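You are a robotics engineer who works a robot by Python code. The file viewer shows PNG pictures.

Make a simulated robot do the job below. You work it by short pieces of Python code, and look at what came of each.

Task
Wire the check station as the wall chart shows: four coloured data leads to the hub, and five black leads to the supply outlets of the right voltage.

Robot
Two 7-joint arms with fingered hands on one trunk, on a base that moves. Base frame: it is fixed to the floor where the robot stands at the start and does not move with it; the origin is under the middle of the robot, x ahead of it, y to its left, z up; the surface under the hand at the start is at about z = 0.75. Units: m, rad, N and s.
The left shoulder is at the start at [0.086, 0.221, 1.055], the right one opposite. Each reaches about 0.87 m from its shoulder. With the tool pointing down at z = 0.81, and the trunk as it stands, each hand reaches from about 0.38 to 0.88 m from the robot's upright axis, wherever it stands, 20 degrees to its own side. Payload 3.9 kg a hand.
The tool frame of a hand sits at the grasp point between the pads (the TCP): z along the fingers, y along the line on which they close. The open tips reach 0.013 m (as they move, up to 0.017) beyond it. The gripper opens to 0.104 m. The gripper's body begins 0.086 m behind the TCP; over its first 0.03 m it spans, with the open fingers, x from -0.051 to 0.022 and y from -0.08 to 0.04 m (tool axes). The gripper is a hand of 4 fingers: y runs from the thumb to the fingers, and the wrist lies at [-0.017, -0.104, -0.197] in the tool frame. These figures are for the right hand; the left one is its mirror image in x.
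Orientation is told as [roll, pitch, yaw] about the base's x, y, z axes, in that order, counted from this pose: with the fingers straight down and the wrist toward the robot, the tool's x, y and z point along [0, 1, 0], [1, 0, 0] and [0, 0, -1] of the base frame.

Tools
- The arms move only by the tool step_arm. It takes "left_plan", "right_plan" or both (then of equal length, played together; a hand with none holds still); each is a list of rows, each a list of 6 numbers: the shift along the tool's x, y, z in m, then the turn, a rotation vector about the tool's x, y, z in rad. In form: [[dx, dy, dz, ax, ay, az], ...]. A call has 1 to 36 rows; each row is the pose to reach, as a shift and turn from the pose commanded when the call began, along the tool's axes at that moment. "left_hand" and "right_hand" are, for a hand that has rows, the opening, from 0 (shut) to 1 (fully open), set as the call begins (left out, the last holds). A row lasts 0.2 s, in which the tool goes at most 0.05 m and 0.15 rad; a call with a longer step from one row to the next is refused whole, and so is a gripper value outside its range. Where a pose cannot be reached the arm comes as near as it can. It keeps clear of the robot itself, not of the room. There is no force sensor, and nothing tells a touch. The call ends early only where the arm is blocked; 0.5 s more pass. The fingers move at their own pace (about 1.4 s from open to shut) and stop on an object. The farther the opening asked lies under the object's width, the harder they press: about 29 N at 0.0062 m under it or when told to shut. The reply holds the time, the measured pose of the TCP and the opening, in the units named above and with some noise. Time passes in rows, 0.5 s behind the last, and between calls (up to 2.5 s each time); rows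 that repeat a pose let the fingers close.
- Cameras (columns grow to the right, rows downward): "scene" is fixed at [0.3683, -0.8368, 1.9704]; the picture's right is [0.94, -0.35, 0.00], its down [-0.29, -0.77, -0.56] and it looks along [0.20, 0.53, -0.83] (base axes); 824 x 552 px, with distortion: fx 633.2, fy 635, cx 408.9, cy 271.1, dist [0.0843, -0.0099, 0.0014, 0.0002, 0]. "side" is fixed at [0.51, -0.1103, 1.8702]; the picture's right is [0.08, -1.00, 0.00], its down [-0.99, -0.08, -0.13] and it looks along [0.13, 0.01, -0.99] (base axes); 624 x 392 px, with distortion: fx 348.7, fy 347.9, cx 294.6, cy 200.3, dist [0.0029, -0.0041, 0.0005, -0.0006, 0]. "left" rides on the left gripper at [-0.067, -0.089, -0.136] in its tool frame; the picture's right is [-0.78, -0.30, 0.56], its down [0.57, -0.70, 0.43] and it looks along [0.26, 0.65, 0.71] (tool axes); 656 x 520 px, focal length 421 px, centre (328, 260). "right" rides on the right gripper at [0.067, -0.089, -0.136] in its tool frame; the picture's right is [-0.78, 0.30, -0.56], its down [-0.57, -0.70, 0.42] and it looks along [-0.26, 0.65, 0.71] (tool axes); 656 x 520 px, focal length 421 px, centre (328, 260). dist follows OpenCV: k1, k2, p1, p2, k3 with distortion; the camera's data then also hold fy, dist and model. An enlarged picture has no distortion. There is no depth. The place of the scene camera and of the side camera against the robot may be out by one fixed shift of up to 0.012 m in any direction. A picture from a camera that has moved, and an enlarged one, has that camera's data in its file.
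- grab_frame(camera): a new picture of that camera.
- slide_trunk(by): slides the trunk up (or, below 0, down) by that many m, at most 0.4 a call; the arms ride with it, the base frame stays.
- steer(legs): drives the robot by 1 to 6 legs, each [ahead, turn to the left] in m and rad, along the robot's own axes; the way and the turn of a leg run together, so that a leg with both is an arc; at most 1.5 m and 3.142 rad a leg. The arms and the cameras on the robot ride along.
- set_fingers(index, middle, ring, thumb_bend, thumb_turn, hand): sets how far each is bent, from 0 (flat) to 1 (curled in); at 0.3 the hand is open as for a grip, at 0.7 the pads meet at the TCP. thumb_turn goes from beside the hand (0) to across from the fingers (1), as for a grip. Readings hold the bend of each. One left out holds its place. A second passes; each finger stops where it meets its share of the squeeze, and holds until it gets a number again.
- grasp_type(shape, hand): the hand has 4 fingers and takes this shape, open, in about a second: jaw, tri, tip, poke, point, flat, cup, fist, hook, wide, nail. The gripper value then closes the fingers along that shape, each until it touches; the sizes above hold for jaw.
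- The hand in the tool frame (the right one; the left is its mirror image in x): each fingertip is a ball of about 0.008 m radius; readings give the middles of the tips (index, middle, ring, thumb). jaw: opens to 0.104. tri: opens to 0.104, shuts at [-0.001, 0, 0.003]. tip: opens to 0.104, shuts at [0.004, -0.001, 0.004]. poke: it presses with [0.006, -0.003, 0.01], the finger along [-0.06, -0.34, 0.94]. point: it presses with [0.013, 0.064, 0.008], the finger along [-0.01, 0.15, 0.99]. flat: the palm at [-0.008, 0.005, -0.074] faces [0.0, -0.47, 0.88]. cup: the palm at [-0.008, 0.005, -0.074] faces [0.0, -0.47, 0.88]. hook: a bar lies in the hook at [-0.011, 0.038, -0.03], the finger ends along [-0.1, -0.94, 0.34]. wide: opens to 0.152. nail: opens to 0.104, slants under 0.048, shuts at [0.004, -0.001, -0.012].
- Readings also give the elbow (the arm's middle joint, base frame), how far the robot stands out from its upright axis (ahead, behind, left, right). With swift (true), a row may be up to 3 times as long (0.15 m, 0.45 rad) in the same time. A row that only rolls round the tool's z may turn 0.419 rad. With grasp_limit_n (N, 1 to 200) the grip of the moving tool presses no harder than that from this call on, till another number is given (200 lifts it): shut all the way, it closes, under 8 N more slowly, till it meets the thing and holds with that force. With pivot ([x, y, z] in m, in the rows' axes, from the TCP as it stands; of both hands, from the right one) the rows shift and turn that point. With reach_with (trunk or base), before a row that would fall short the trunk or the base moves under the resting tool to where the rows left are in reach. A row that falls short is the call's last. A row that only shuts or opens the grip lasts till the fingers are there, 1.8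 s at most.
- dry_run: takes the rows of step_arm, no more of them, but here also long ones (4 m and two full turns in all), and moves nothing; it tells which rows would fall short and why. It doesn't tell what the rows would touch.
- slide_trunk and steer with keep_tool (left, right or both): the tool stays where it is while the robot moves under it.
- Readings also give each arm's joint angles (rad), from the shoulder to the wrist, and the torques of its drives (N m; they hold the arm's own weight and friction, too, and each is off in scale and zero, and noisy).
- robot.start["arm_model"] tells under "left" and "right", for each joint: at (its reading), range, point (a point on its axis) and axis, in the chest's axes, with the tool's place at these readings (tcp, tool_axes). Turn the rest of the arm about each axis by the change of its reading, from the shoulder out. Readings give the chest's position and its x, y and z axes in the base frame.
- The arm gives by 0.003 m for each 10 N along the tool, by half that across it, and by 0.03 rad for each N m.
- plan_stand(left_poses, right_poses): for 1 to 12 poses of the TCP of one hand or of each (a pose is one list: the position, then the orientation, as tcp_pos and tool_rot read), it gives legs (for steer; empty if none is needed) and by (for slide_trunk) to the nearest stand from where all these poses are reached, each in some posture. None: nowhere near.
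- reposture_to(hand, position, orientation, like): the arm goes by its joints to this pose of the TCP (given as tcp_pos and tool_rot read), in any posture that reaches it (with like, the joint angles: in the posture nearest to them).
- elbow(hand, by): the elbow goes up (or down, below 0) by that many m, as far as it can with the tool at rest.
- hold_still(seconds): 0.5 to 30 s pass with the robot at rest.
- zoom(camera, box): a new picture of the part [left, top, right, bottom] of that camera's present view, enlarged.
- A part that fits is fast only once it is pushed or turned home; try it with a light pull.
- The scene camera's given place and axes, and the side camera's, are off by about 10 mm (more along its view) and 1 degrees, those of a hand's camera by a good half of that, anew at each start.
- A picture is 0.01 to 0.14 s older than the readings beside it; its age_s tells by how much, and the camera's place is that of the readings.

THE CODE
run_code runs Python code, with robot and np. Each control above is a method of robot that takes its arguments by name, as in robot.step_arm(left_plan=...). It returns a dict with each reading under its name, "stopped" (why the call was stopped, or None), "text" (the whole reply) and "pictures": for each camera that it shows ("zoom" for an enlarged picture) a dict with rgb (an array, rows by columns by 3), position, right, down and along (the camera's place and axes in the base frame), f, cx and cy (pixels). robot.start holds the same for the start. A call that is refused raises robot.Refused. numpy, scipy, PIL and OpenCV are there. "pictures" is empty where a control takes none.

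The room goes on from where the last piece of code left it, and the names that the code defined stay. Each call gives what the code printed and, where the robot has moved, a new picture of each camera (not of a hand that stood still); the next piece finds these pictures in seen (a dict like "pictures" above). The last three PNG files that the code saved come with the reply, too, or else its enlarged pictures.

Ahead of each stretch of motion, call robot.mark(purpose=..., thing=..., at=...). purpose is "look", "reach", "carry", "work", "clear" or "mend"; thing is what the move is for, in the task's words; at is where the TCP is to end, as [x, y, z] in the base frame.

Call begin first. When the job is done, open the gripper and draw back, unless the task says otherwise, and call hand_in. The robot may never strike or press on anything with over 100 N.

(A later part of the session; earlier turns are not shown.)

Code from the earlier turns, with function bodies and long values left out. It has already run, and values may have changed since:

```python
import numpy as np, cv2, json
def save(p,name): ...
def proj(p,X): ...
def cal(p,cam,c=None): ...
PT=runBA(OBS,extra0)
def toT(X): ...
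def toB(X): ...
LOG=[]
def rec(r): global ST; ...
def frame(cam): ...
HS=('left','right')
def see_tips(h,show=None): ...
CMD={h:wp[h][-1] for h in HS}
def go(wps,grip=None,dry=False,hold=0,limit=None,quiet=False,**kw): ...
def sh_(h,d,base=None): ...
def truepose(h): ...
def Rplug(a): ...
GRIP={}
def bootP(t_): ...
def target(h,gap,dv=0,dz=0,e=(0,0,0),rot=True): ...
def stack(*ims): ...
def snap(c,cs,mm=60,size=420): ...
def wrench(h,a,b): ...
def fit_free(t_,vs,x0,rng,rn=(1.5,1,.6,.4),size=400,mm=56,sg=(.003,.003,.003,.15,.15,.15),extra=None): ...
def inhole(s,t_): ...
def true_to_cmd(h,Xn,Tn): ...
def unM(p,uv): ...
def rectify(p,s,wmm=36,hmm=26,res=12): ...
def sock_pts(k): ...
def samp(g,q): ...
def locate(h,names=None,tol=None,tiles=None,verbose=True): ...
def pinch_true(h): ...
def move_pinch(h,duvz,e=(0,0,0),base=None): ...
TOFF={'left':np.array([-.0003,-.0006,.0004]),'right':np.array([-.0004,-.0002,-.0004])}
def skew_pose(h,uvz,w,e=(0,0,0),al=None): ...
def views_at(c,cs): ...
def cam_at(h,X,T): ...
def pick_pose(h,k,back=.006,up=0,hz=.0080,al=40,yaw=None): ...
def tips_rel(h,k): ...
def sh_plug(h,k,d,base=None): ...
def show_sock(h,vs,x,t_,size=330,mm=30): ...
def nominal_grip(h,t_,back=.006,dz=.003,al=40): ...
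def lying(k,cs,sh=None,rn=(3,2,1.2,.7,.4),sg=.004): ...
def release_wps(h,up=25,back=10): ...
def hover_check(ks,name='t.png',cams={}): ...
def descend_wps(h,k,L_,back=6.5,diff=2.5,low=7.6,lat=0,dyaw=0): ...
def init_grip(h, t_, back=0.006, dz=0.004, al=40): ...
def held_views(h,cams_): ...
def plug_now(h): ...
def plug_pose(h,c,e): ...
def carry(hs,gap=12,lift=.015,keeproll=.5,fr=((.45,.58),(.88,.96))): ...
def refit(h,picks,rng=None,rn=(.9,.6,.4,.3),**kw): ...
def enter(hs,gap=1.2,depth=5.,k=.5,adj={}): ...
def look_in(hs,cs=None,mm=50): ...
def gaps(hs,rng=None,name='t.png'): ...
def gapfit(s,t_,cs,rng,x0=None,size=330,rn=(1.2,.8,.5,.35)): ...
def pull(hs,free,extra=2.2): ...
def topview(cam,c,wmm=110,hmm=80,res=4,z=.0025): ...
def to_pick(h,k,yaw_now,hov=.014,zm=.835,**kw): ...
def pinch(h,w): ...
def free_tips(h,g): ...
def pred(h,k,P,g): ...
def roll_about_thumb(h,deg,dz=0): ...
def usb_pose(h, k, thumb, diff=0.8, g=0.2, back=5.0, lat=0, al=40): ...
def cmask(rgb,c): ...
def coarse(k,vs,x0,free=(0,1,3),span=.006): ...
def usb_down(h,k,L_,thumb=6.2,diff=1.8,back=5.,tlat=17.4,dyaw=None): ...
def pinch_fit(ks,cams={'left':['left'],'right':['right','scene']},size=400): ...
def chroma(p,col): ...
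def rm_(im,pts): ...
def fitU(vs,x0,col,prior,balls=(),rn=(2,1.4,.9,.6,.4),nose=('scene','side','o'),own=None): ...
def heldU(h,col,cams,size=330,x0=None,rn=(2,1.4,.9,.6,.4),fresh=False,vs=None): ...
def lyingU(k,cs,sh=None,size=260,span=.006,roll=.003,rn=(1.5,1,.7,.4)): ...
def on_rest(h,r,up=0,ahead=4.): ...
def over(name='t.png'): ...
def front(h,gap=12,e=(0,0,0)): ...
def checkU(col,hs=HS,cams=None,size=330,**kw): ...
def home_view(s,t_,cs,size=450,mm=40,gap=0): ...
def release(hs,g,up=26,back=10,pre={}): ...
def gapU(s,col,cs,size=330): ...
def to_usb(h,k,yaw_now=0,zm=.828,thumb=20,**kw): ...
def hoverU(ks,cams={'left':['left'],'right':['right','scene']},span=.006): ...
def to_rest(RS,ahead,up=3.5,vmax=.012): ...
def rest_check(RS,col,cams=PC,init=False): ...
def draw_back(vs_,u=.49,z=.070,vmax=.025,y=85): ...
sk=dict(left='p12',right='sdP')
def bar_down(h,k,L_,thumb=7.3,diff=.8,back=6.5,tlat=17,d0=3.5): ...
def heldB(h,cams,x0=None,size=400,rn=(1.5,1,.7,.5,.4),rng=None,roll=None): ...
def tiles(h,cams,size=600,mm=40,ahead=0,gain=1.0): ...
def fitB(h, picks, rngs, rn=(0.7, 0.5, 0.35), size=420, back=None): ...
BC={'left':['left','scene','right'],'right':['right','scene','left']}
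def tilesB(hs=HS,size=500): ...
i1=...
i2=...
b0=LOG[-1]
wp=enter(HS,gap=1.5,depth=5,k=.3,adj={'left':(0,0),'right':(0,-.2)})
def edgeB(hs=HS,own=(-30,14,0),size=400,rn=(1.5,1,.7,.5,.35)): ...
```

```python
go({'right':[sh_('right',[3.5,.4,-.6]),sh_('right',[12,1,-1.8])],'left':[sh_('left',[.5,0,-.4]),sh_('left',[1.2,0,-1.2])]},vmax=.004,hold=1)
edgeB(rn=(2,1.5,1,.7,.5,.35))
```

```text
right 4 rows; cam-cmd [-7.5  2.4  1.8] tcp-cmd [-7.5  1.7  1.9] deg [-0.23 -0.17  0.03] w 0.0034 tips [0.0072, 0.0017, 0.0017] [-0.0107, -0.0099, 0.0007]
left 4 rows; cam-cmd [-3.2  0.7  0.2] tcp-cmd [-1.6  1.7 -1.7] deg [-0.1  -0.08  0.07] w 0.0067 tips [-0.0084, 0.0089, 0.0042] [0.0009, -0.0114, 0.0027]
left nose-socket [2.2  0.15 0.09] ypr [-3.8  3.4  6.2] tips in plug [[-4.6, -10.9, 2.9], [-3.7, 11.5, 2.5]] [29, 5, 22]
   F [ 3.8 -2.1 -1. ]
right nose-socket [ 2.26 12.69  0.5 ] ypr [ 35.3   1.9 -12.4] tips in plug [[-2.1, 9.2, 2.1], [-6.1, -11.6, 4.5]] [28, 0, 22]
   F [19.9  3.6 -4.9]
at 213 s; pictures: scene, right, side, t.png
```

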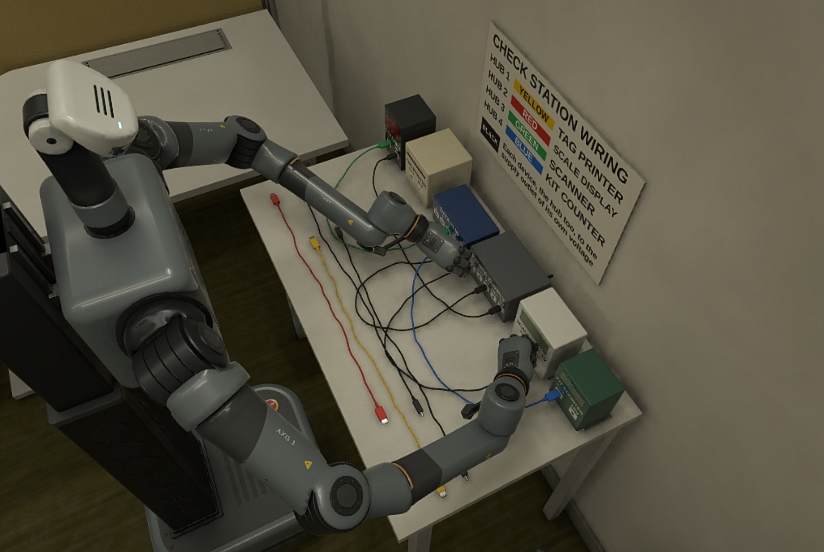

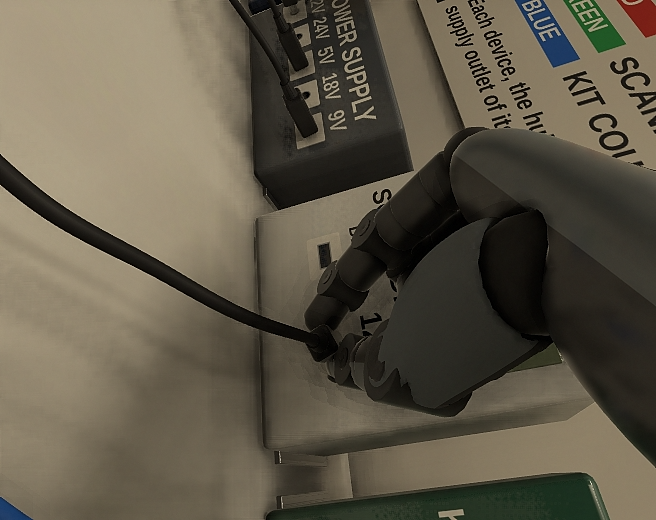

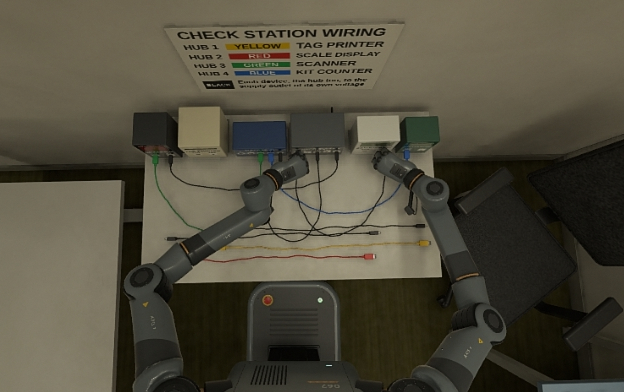

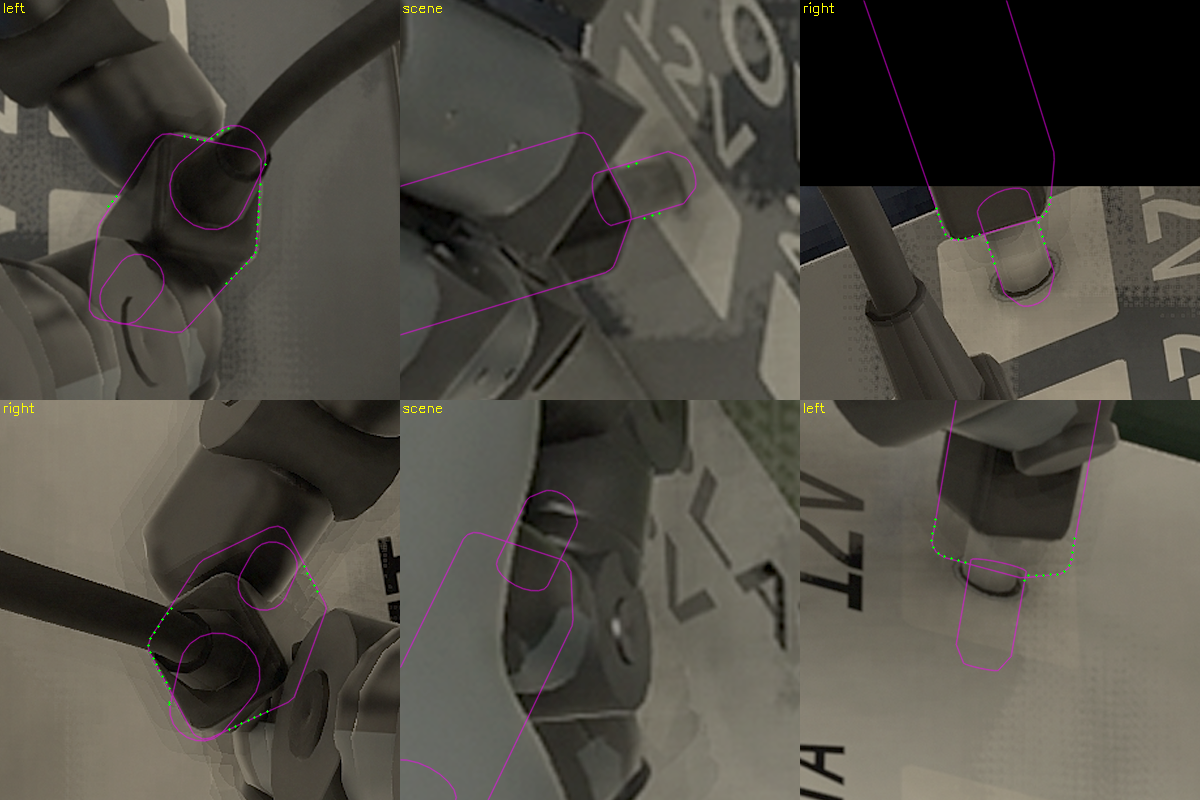

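```python
c=PT['sdP']+toB([-.018,-.003,0])
save(snap(c,['right','left','side'],mm=55,size=500),'t.png')
X,T=truepose('right'); tp=np.array(ST['right_fingertips'])[[0,3]]@T.T+X; print(toT(tp[0]-PT['sdP'])*1000,toT(tp[1]-PT['sdP'])*1000)
```

```text
[-23.6155   6.279    0.8928] [-15.2869 -12.1123   7.8473]
at 213 s; pictures: t.png
```

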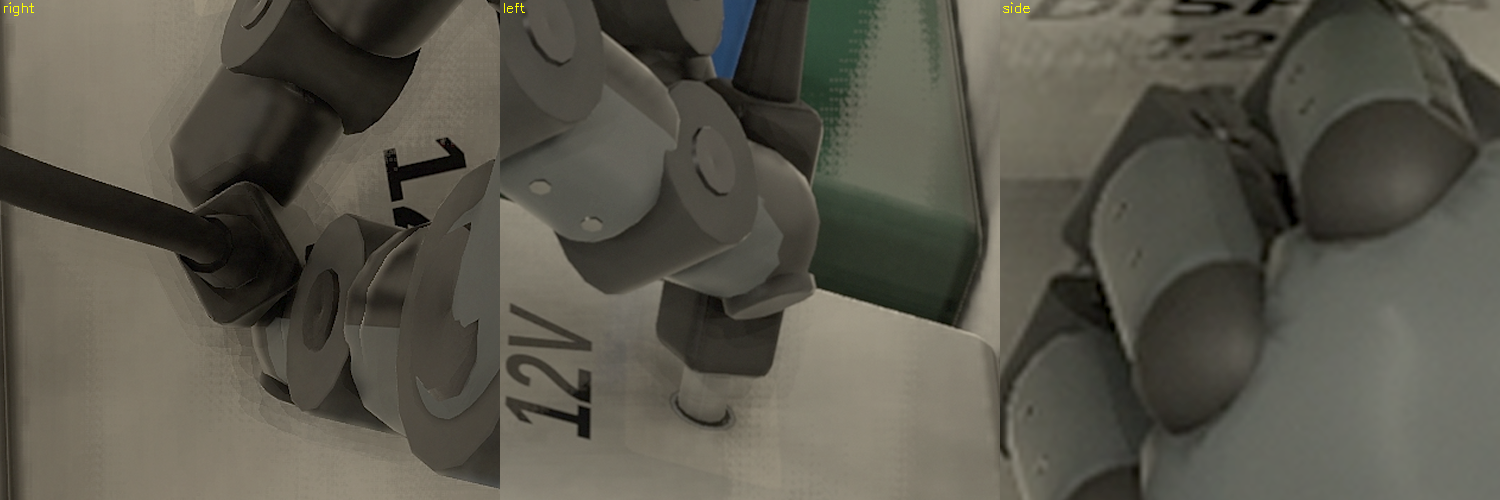

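```python
robot.mark(purpose='mend',thing='black plug in the scale display: unload and grip anew at mid-height',at=sh_('right',[-10,0,0])[0].tolist())
go({'right':[sh_('right',[-5,1,.3]),sh_('right',[-8.5,2,.6])]},vmax=.005,limit=8)
for h in HS: locate(h,verbose=False)
X,T=truepose('right'); tp=np.array(see_tips('right'))@T.T+X; print(toT(tp[0]-PT['sdP'])*1000,toT(tp[1]-PT['sdP'])*1000, wrench('right',b0,LOG[-1])[0])
save(snap(c,['right','left'],mm=55,size=500),'t.png')
```

```text
right 2 rows; cam-cmd [0.3 1.5 1.8] tcp-cmd [0.8 1.5 1.4] deg [-0.33 -0.44  0.08] w 0.0045 tips [0.0072, 0.0043, 0.0029] [-0.0078, -0.0105, 0.0017]
right tips seen [0.007  0.0059 0.0017] [-0.0097 -0.0103  0.0005] read [0.0072 0.0043 0.0029] [-0.0078 -0.0105  0.0017]
[-23.8113  12.4973   2.3802] [-17.8806  -9.4427   7.4589] [ 4.5881  2.538  -2.0528]
at 214 s; pictures: scene, side, t.png
```

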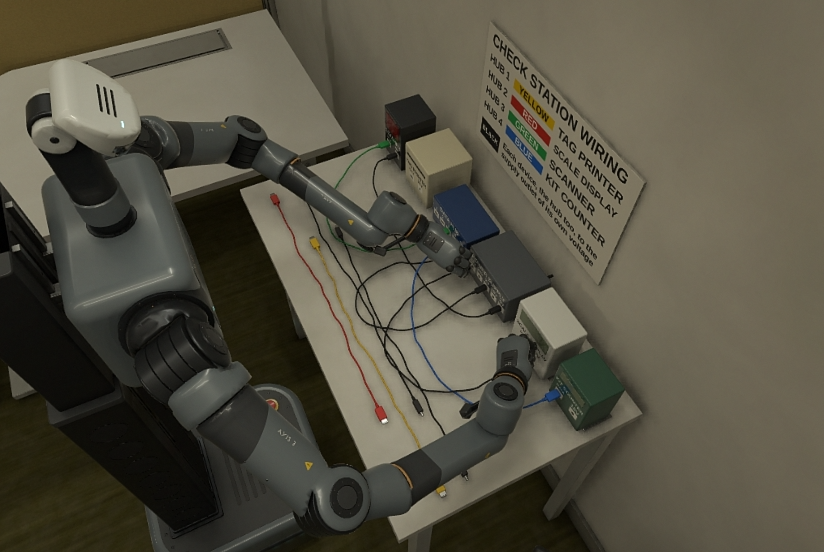

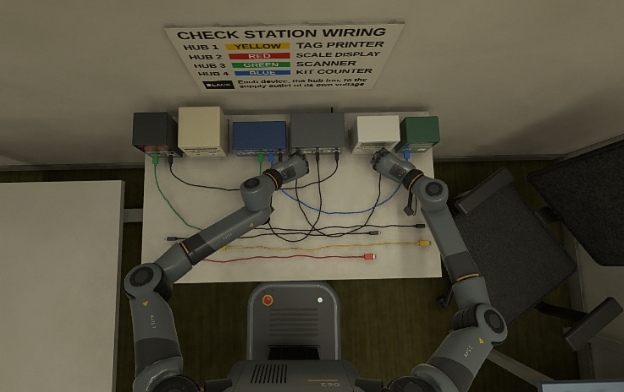

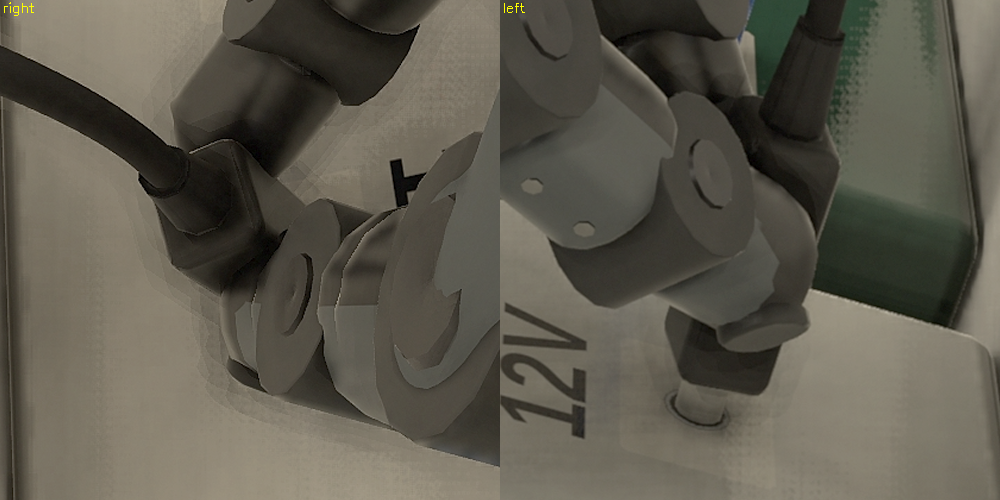

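```python
def regrip_pose(h,uvz,closed):
    X,T=truepose(h); m=X+T@(np.mean(closed,0)/1000); d=toT(PT[sk[h]]-m)*1000+np.array(uvz); L=toT((T@(np.array(closed[0])-np.array(closed[1]))))
    print('move',np.round(d,1),'line',np.round(L,1)); return sh_(h,d)
P=regrip_pose('right',(-25,0,-1),[(7.3,9.5,3.8),(-1.6,-11,2.6)])
go({'right':[sh_('right',[0,0,0]),P]},grip={'right':.18},vmax=.004,hold=1)
for h in HS: locate(h,verbose=False)
X,T=truepose('right'); tp=np.array(see_tips('right'))@T.T+X; print(toT(tp[0]-PT['sdP'])*1000,toT(tp[1]-PT['sdP'])*1000)
x0=np.hstack([PT['sdP']+toB([-.0185,0,-.001]),0,-.05,-.3]); vs=views_at(x0[:3],['right','left'])
x,im=fit_free('B',vs,x0,{'right':(-30,-5,30),'left':(8,16,0)},rn=(2,1.5,1,.6,.4),extra=inhole('sdP','B'),sg=(.002,.002,.002,.1,.1,.3),size=450)
print(np.round(toT(x[:3]-PT['sdP'])*1000,1),np.degrees(x[3:]),np.round((tp-x[:3])@Rplug(x[3:])*1000,1)); save(im,'t.png')
```

```text
move [-3.  -4.7 -2.4] line [ 1.1 22.4  0.4]
right 3 rows; cam-cmd [0.7 1.1 1.4] tcp-cmd [1.2 0.8 0.9] deg [-0.23 -0.37  0.08] w 0.0219 tips [0.0079, 0.0164, 0.0036] [-0.0007, -0.0189, 0.0022]
right tips seen [0.0075 0.0166 0.0033] [-0.0013 -0.0185  0.0017] read [0.0079 0.0164 0.0036] [-0.0007 -0.0189  0.0022]
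[-21.8925  16.4689   0.2546] [-28.1568 -18.889   -4.3708]
[-19.1  -0.9  -1. ] [ 2.9456 -0.5389 -9.4105] [[ -1.9  17.1   4.1]
 [-10.  -16.7  -6.1]]
at 217 s; pictures: scene, right, side, t.png
```

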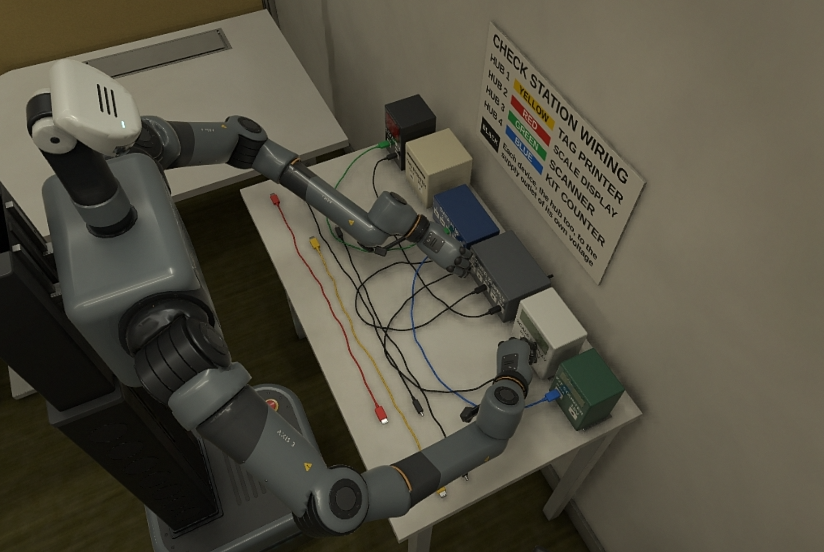

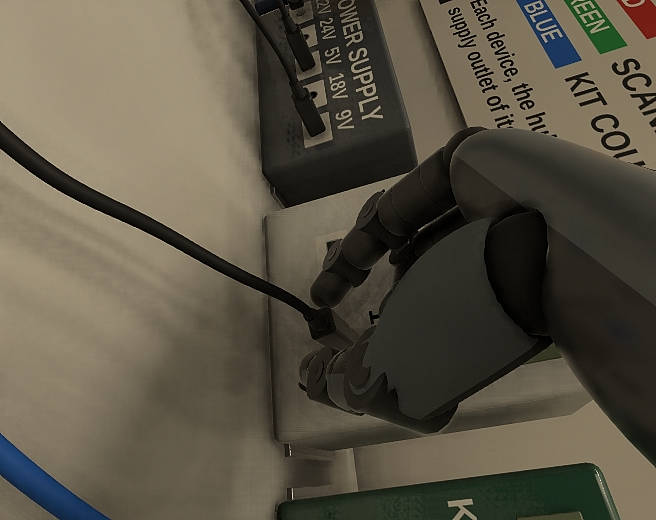

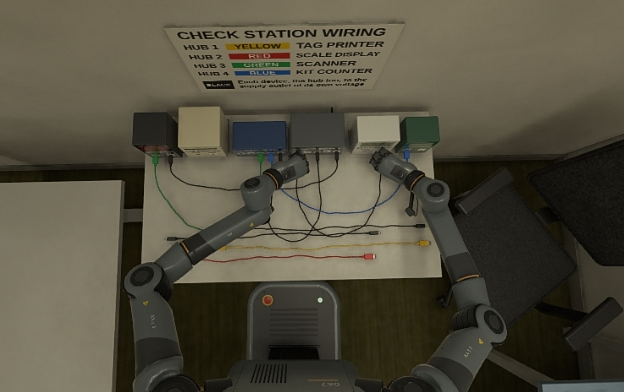

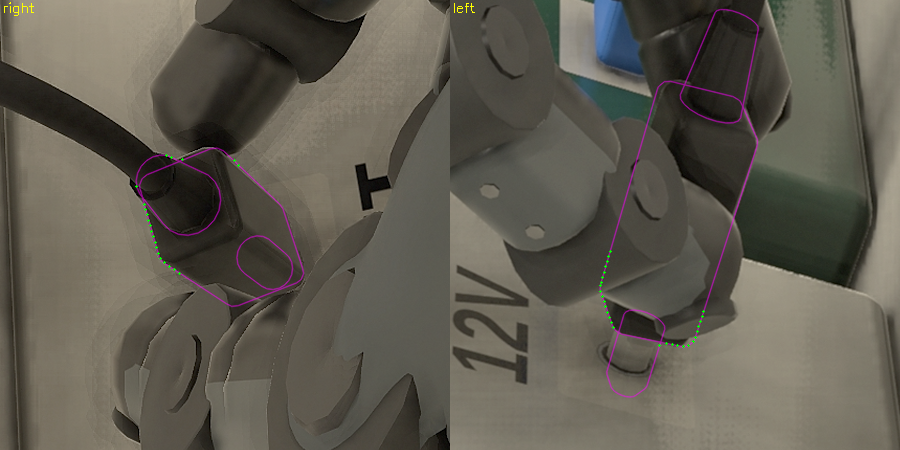

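```python
import inspect
for h in HS: locate(h)
a=snap(PT['sdP']+toB([-.018,0,0]),['right','scene','left'],mm=70,size=420)
b=snap(PT['p12']+toB([-.018,0,0]),['left','scene','right'],mm=70,size=420)
save(stack(a,b),'t.png')
over('o.png')
for h in HS:
    print(h,np.round(wrench(h,b0,LOG[-1])[0],1), np.round(toT(truepose(h)[0]-CMD[h][0])*1000,1))
```

```text
left located p12:14/0.11 p5:24/0.03 p18:59/0.07 p9:36/0.05 sdD:24/0.03 kcD:28/0.05 shift [-0.66  0.62 -0.04] mrad [1.  0.6 1. ]
right located p12:18/0.04 p24:37/0.03 p5:35/0.05 p18:41/0.05 p9:36/0.08 shift [-0.25  0.7  -1.25] mrad [ 0.  -1.  -0.4]
left [ 5.4 -2.  -1.6] [-1.7  0.5 -1.8]
right [ 2.2  1.1 -0.8] [ 0.4  1.8 -0. ]
at 217 s; pictures: t.png, o.png
```

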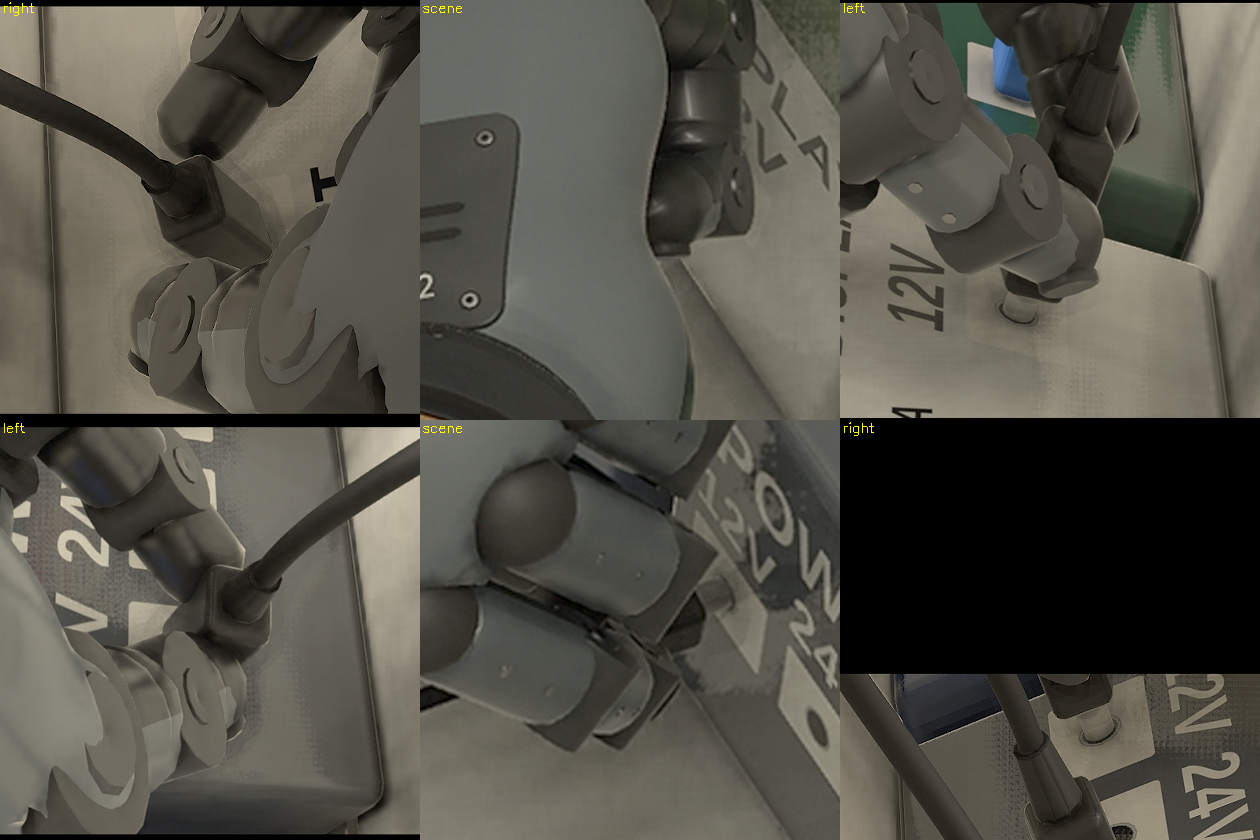

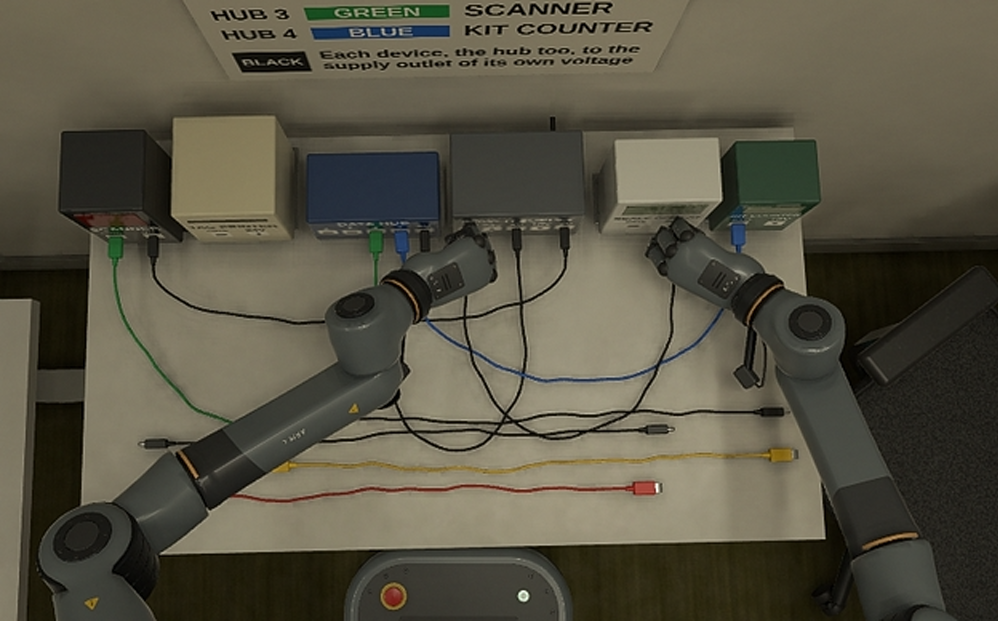

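```python
w=sh_('right',[0,0,.5])
robot.mark(purpose='mend',thing='black lead to the scale display',at=w[0].tolist())
go({'right':[w]},grip={'right':0},limit=22,hold=2)
for h in HS: locate(h,verbose=False)
X,T=truepose('right'); tp=np.array(see_tips('right'))@T.T+X
print(np.round(toT(tp-PT['sdP'])*1000,1))
a=snap(PT['sdP']+toB([-.018,0,0]),['right','scene','left'],mm=60,size=420)
save(a,'t.png')
for h in HS:
    print(h,np.round(wrench(h,b0,LOG[-1])[0],1), np.round(toT(truepose(h)[0]-CMD[h][0])*1000,1))
```

```text
right 2 rows; cam-cmd [ 0.3 -0.1  1.4] tcp-cmd [ 0.6  2.6 -0.1] deg [-0.26 -0.39  0.16] w 0.0106 tips [0.0084, 0.0098, 0.004] [-0.0009, -0.0134, 0.0011]
right tips seen [0.0094 0.0079 0.0058] [-0.001  -0.0127  0.0007] read [0.0084 0.0098 0.004 ] [-0.0009 -0.0134  0.0011]
[[-24.5   9.6  -4.7]
 [-27.  -13.7  -1.3]]
left [ 6.3 -2.4 -2.6] [-1.4  0.1 -1.7]
right [ 3.4  0.6 -0.8] [0.5 1.8 0.1]
at 219 s; pictures: scene, right, side, t.png
```

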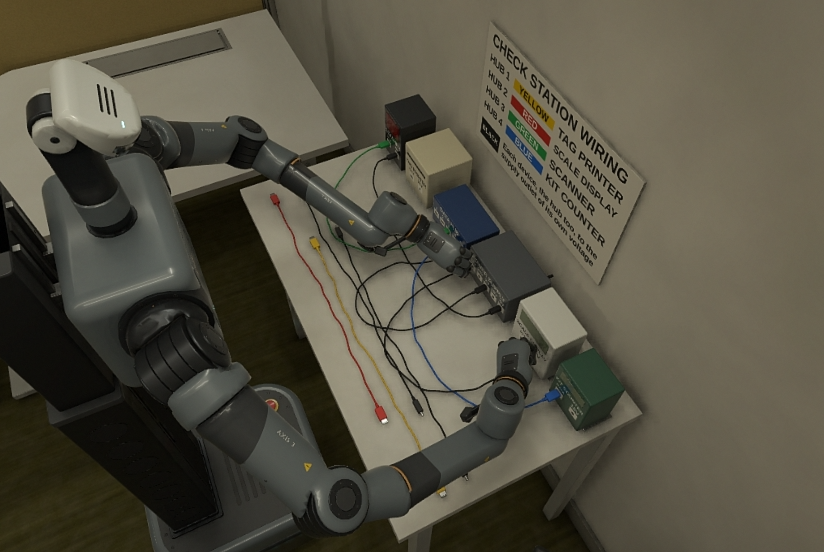

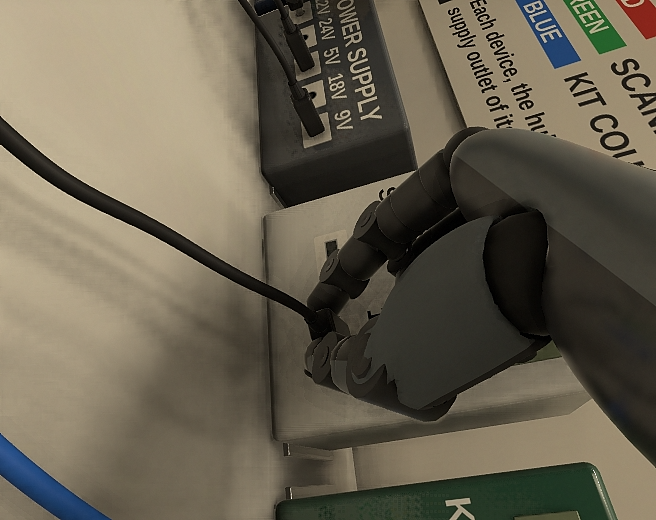

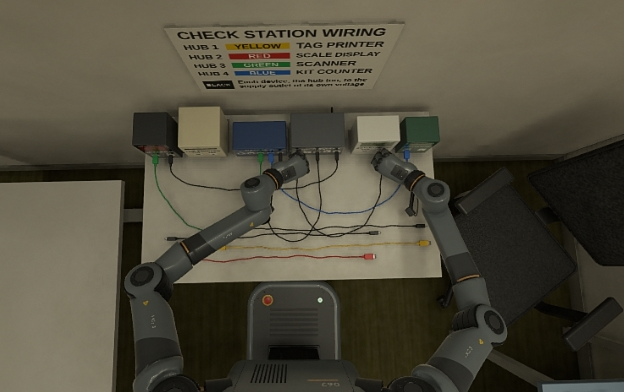

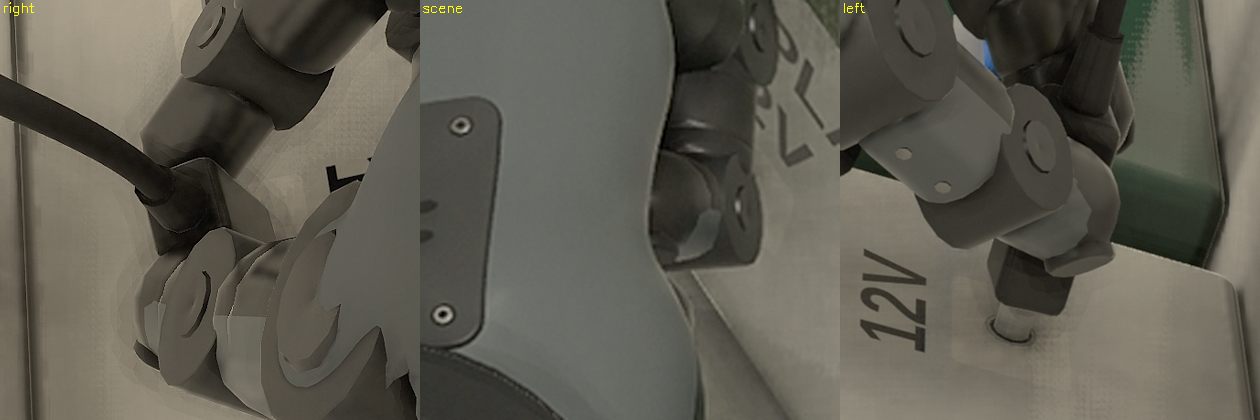

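```python
x0=np.hstack([PT['sdP']+toB([-.0191,-.0009,-.001]),np.radians([3,0,-10])])
x,im=gapfit('sdP','B',['right','left'],{'right':(-30,10,0),'left':(4,30,0)},x0=x0,size=500,rn=(1.5,1,.7,.5,.35))
save(im,'t.png'); print(np.round(toT(x[:3]-PT['sdP'])*1000,1))
X,T=truepose('right'); Rm=Rplug(x[3:]); tp=(np.array(ST['right_fingertips'])[[0,3]]+TOFF['right'])@T.T+X
print('tips in plug',np.round((tp-x[:3])@Rm*1000,1))
```

```text
sdP gap mm 5.28 angles [-0.1 -0.6 -3.3]
[-19.   -1.6  -0.4]
tips in plug [[ -5.4  12.1  -0.6]
 [ -8.1 -12.9  -1.7]]
at 219 s; pictures: t.png
```

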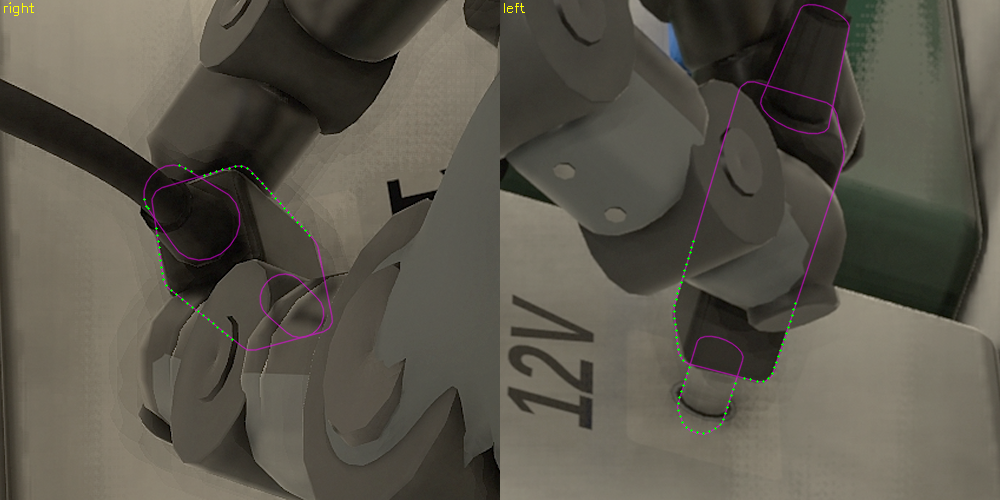

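```python
GRIP['right']=(T.T@Rm,T.T@(x[:3]-X),'B')
w=sh_('right',[10,.4,0])
robot.mark(purpose='work',thing='black lead to the scale display',at=w[0].tolist())
go({'right':[w]},vmax=.003,ease=False)
for h in HS: locate(h,verbose=False)
for h in HS:
    print(h,np.round(wrench(h,b0,LOG[-1])[0],1), np.round(toT(truepose(h)[0]-CMD[h][0])*1000,1))
save(home_view('sdP','B',['right','left','scene']),'t.png')
```

```text
right 4 rows; cam-cmd [-6.2  2.1 -0.4] tcp-cmd [-5.   1.5 -0.7] deg [-0.16  0.05  0.23] w 0.01 tips [0.0071, 0.0083, 0.0033] [-0.0009, -0.0134, 0.0011]
left [ 4.2 -2.1 -2.7] [-1.2 -0.2 -0.9]
right [15.3  0.7 -0.6] [-5.6  2.5 -0.4]
at 220 s; pictures: scene, right, side, t.png
```

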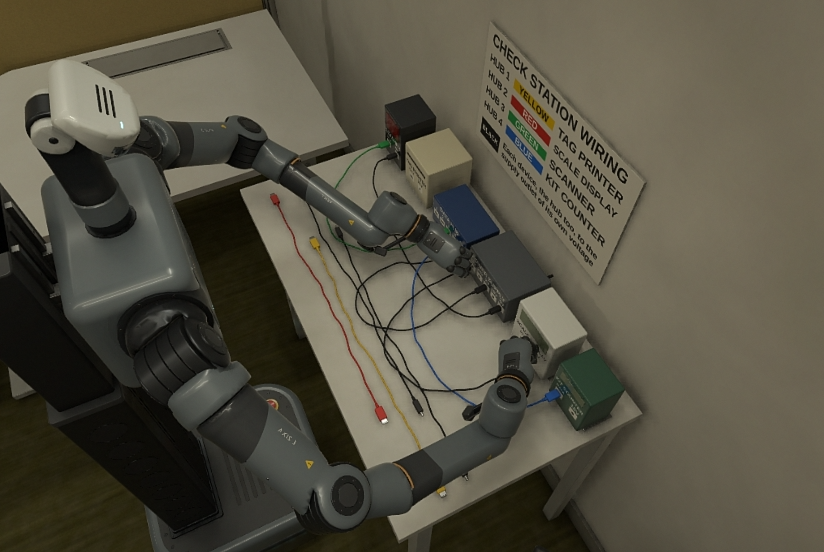

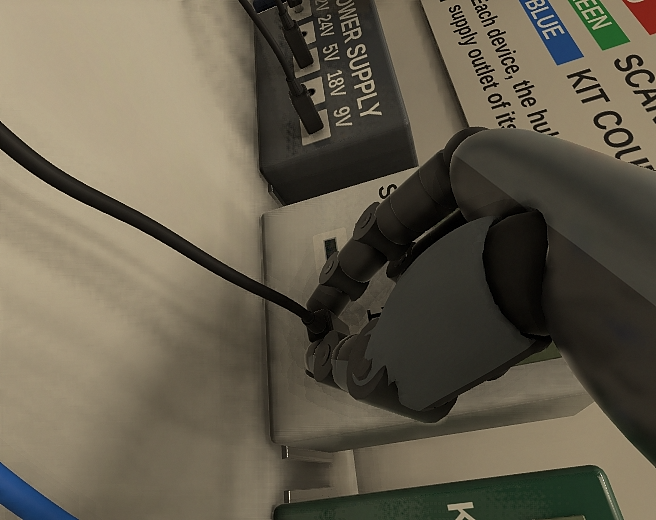

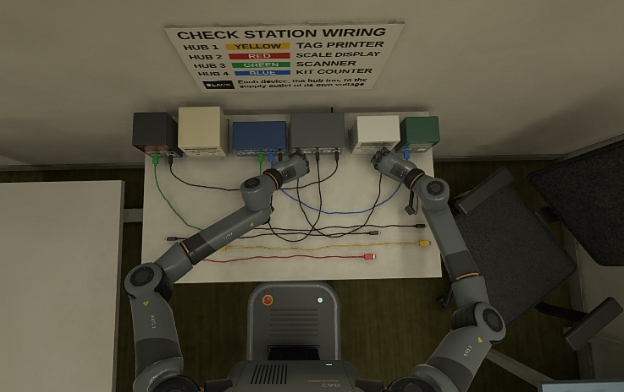

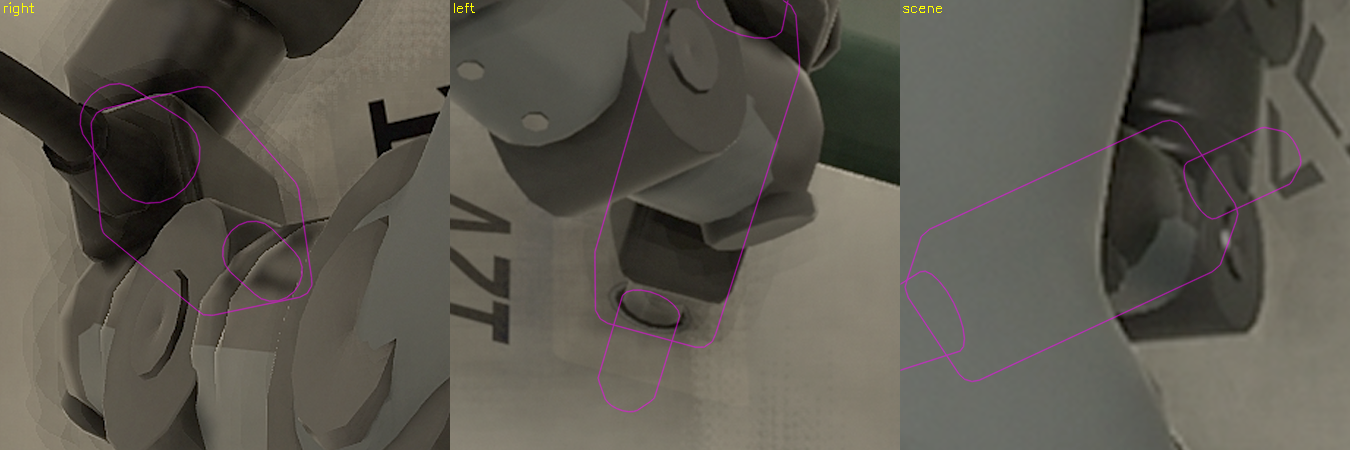

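```python
x0=np.hstack([PT['sdP']+toB([-.0178,-.0015,-.001]),np.radians([4,0,-5])])
x,im=gapfit('sdP','B',['right','left'],{'right':(-30,10,0),'left':(4,30,0)},x0=x0,size=600,rn=(1.5,1,.7,.5,.35))
print(np.round(toT(x[:3]-PT['sdP'])*1000,1))
X,T=truepose('right'); Rm=Rplug(x[3:]); tp=(np.array(ST['right_fingertips'])[[0,3]]+TOFF['right'])@T.T+X
print('tips in plug',np.round((tp-x[:3])@Rm*1000,1))
for cam in ['right','left']:
    p=cal(frame(cam),cam); c=PT['sdP']+toB([-.03,0,0]); q0=proj(p,c)[0]
    print(cam,[np.round(proj(p,c+toB(np.eye(3)[i]*.001))[0]-q0,2) for i in range(3)])
save(im,'t.png')
```

```text
sdP gap mm 3.85 angles [ 2.8 -1.5 -6.8]
[-17.5  -1.8  -0.8]
tips in plug [[ -2.4  11.5   0.8]
 [ -6.3 -11.2  -2.3]]
right [array([0.82, 0.79]), array([-0.26, -2.34]), array([ 2.36, -0.54])]
left [array([-0.38,  1.26]), array([0.04, 0.63]), array([-1.24, -0.37])]
at 220 s; pictures: t.png
```

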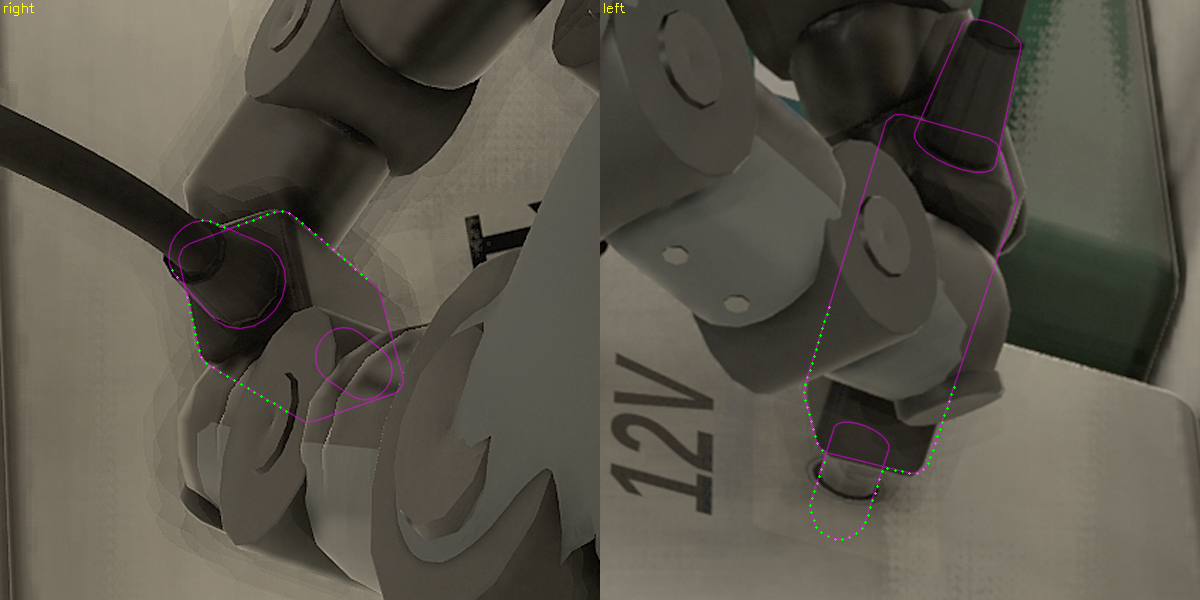

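```python
w=sh_('right',[1,1.6,1.3])
robot.mark(purpose='work',thing='black lead to the scale display',at=w[0].tolist())
go({'right':[w]},vmax=.001,ease=False)
for h in HS: locate(h,verbose=False)
for h in HS:
    print(h,np.round(wrench(h,b0,LOG[-1])[0],1), np.round(toT(truepose(h)[0]-CMD[h][0])*1000,1))
save(home_view('sdP','B',['right','left'],size=600),'t.png')
```

```text
right 3 rows; cam-cmd [-3.7  0.5 -0.3] tcp-cmd [-2.6 -0.4 -1.8] deg [-0.23 -0.11  0.23] w 0.0097 tips [0.0071, 0.0083, 0.0033] [-0.0008, -0.0127, 0.0024]
left [ 0.8  2.2 -0.4] [-1.  -0.  -1.4]
right [12.7  2.2 -1.1] [-3.4  1.1 -1.2]
at 221 s; pictures: scene, right, side, t.png
```

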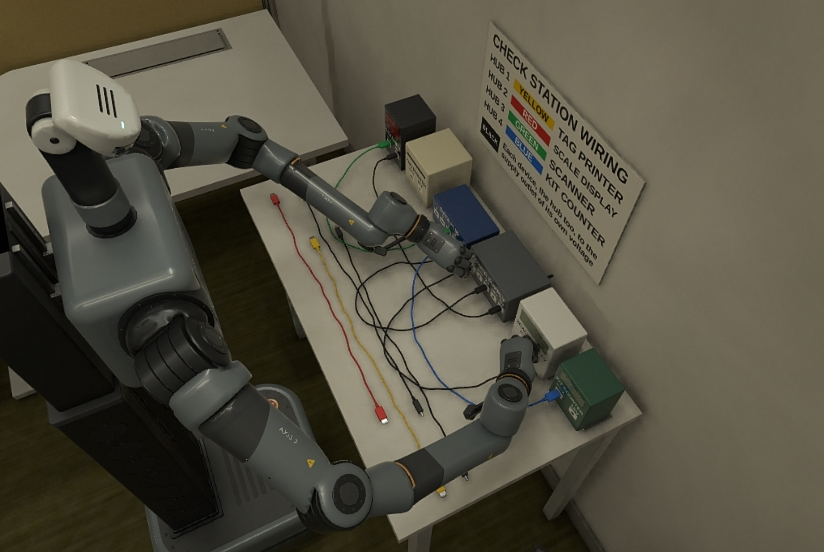

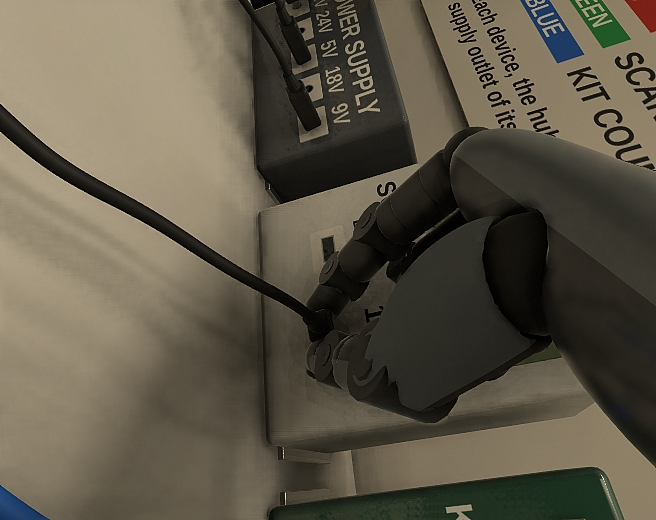

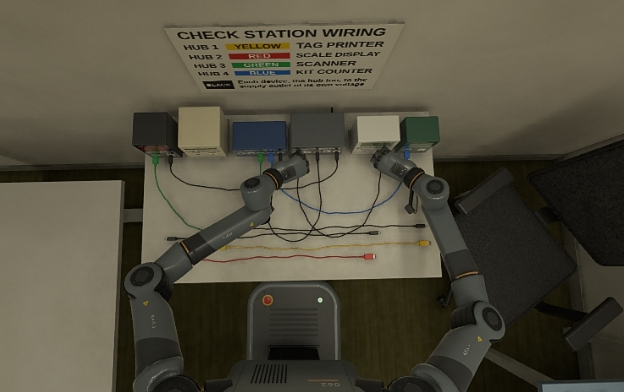

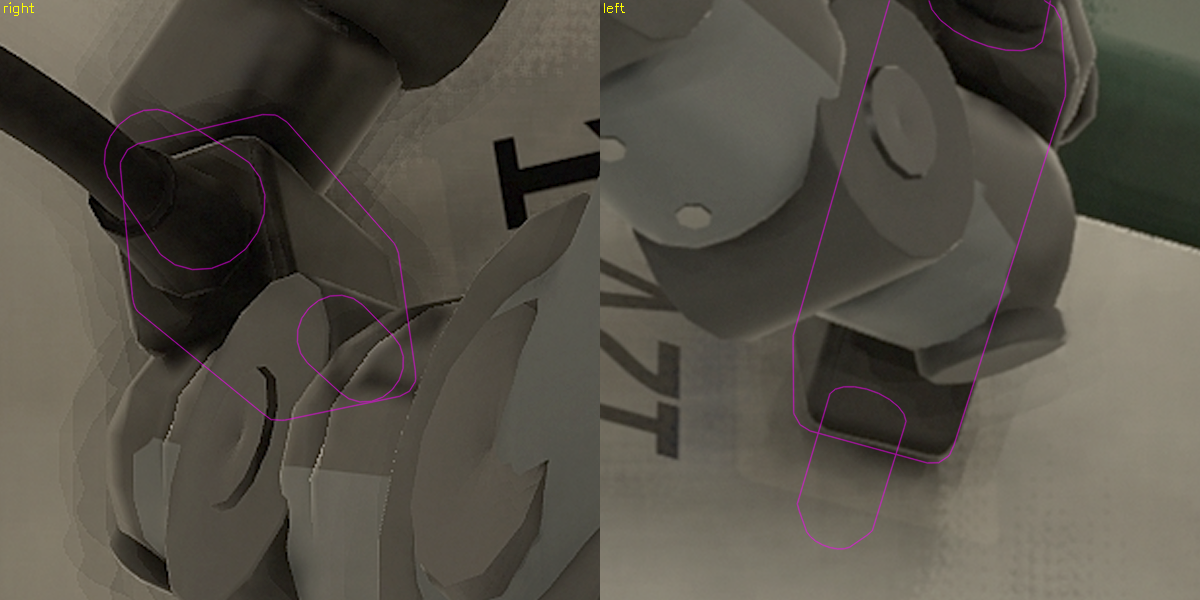

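```python
w1=sh_('right',[2.3,1.0,.3]); w2=sh_('right',[-8.0,-.3,-.3],w1)
robot.mark(purpose='work',thing='black lead to the scale display',at=w2[0].tolist())
go({'right':[w1]},vmax=.002,ease=False)
print('press',np.round(wrench('right',b0,LOG[-1])[0],1))
go({'right':[w2]},vmax=.004,ease=False)
for h in HS: locate(h,verbose=False)
for h in HS:
    print(h,np.round(wrench(h,b0,LOG[-1])[0],1), np.round(toT(truepose(h)[0]-CMD[h][0])*1000,1))
a=home_view('sdP','B',['right','left'],size=450)
tiles('left',BC['left']); x,im=fitB('left',[],{'left':(-30,14,0),'right':(10,30,0),'scene':(17,30,0)},rn=(1.5,1,.7,.5,.35),size=420)
save(stack(a,im),'t.png')
```

```text
right 2 rows; cam-cmd [-4.6  1.1 -0.6] tcp-cmd [-5.9 -0.   0.5] deg [-0.21 -0.07  0.21] w 0.0097 tips [0.0071, 0.0083, 0.0033] [-0.0008, -0.0127, 0.0024]
press [14.   1.4 -0. ]
right 3 rows; cam-cmd [ 0.4  1.  -0.5] tcp-cmd [ 2.1 -0.1  0.8] deg [-0.28 -0.33  0.03] w 0.0089 tips [0.0089, 0.0087, 0.0028] [-0.0008, -0.0127, 0.0024]
left [ 5.9 -1.4 -2.6] [-0.9  0.2 -2.5]
right [-1.   2.5  1. ] [ 1.4  1.1 -0.1]
left nose-socket [ 2.88 -1.19  0.2 ] ypr [-3.2 -1.8 -1. ] tips in plug [[-3.1, -10.3, 2.3], [-3.8, 12.6, 4.0]] [33, 2, 14]
at 223 s; pictures: scene, side, t.png
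```

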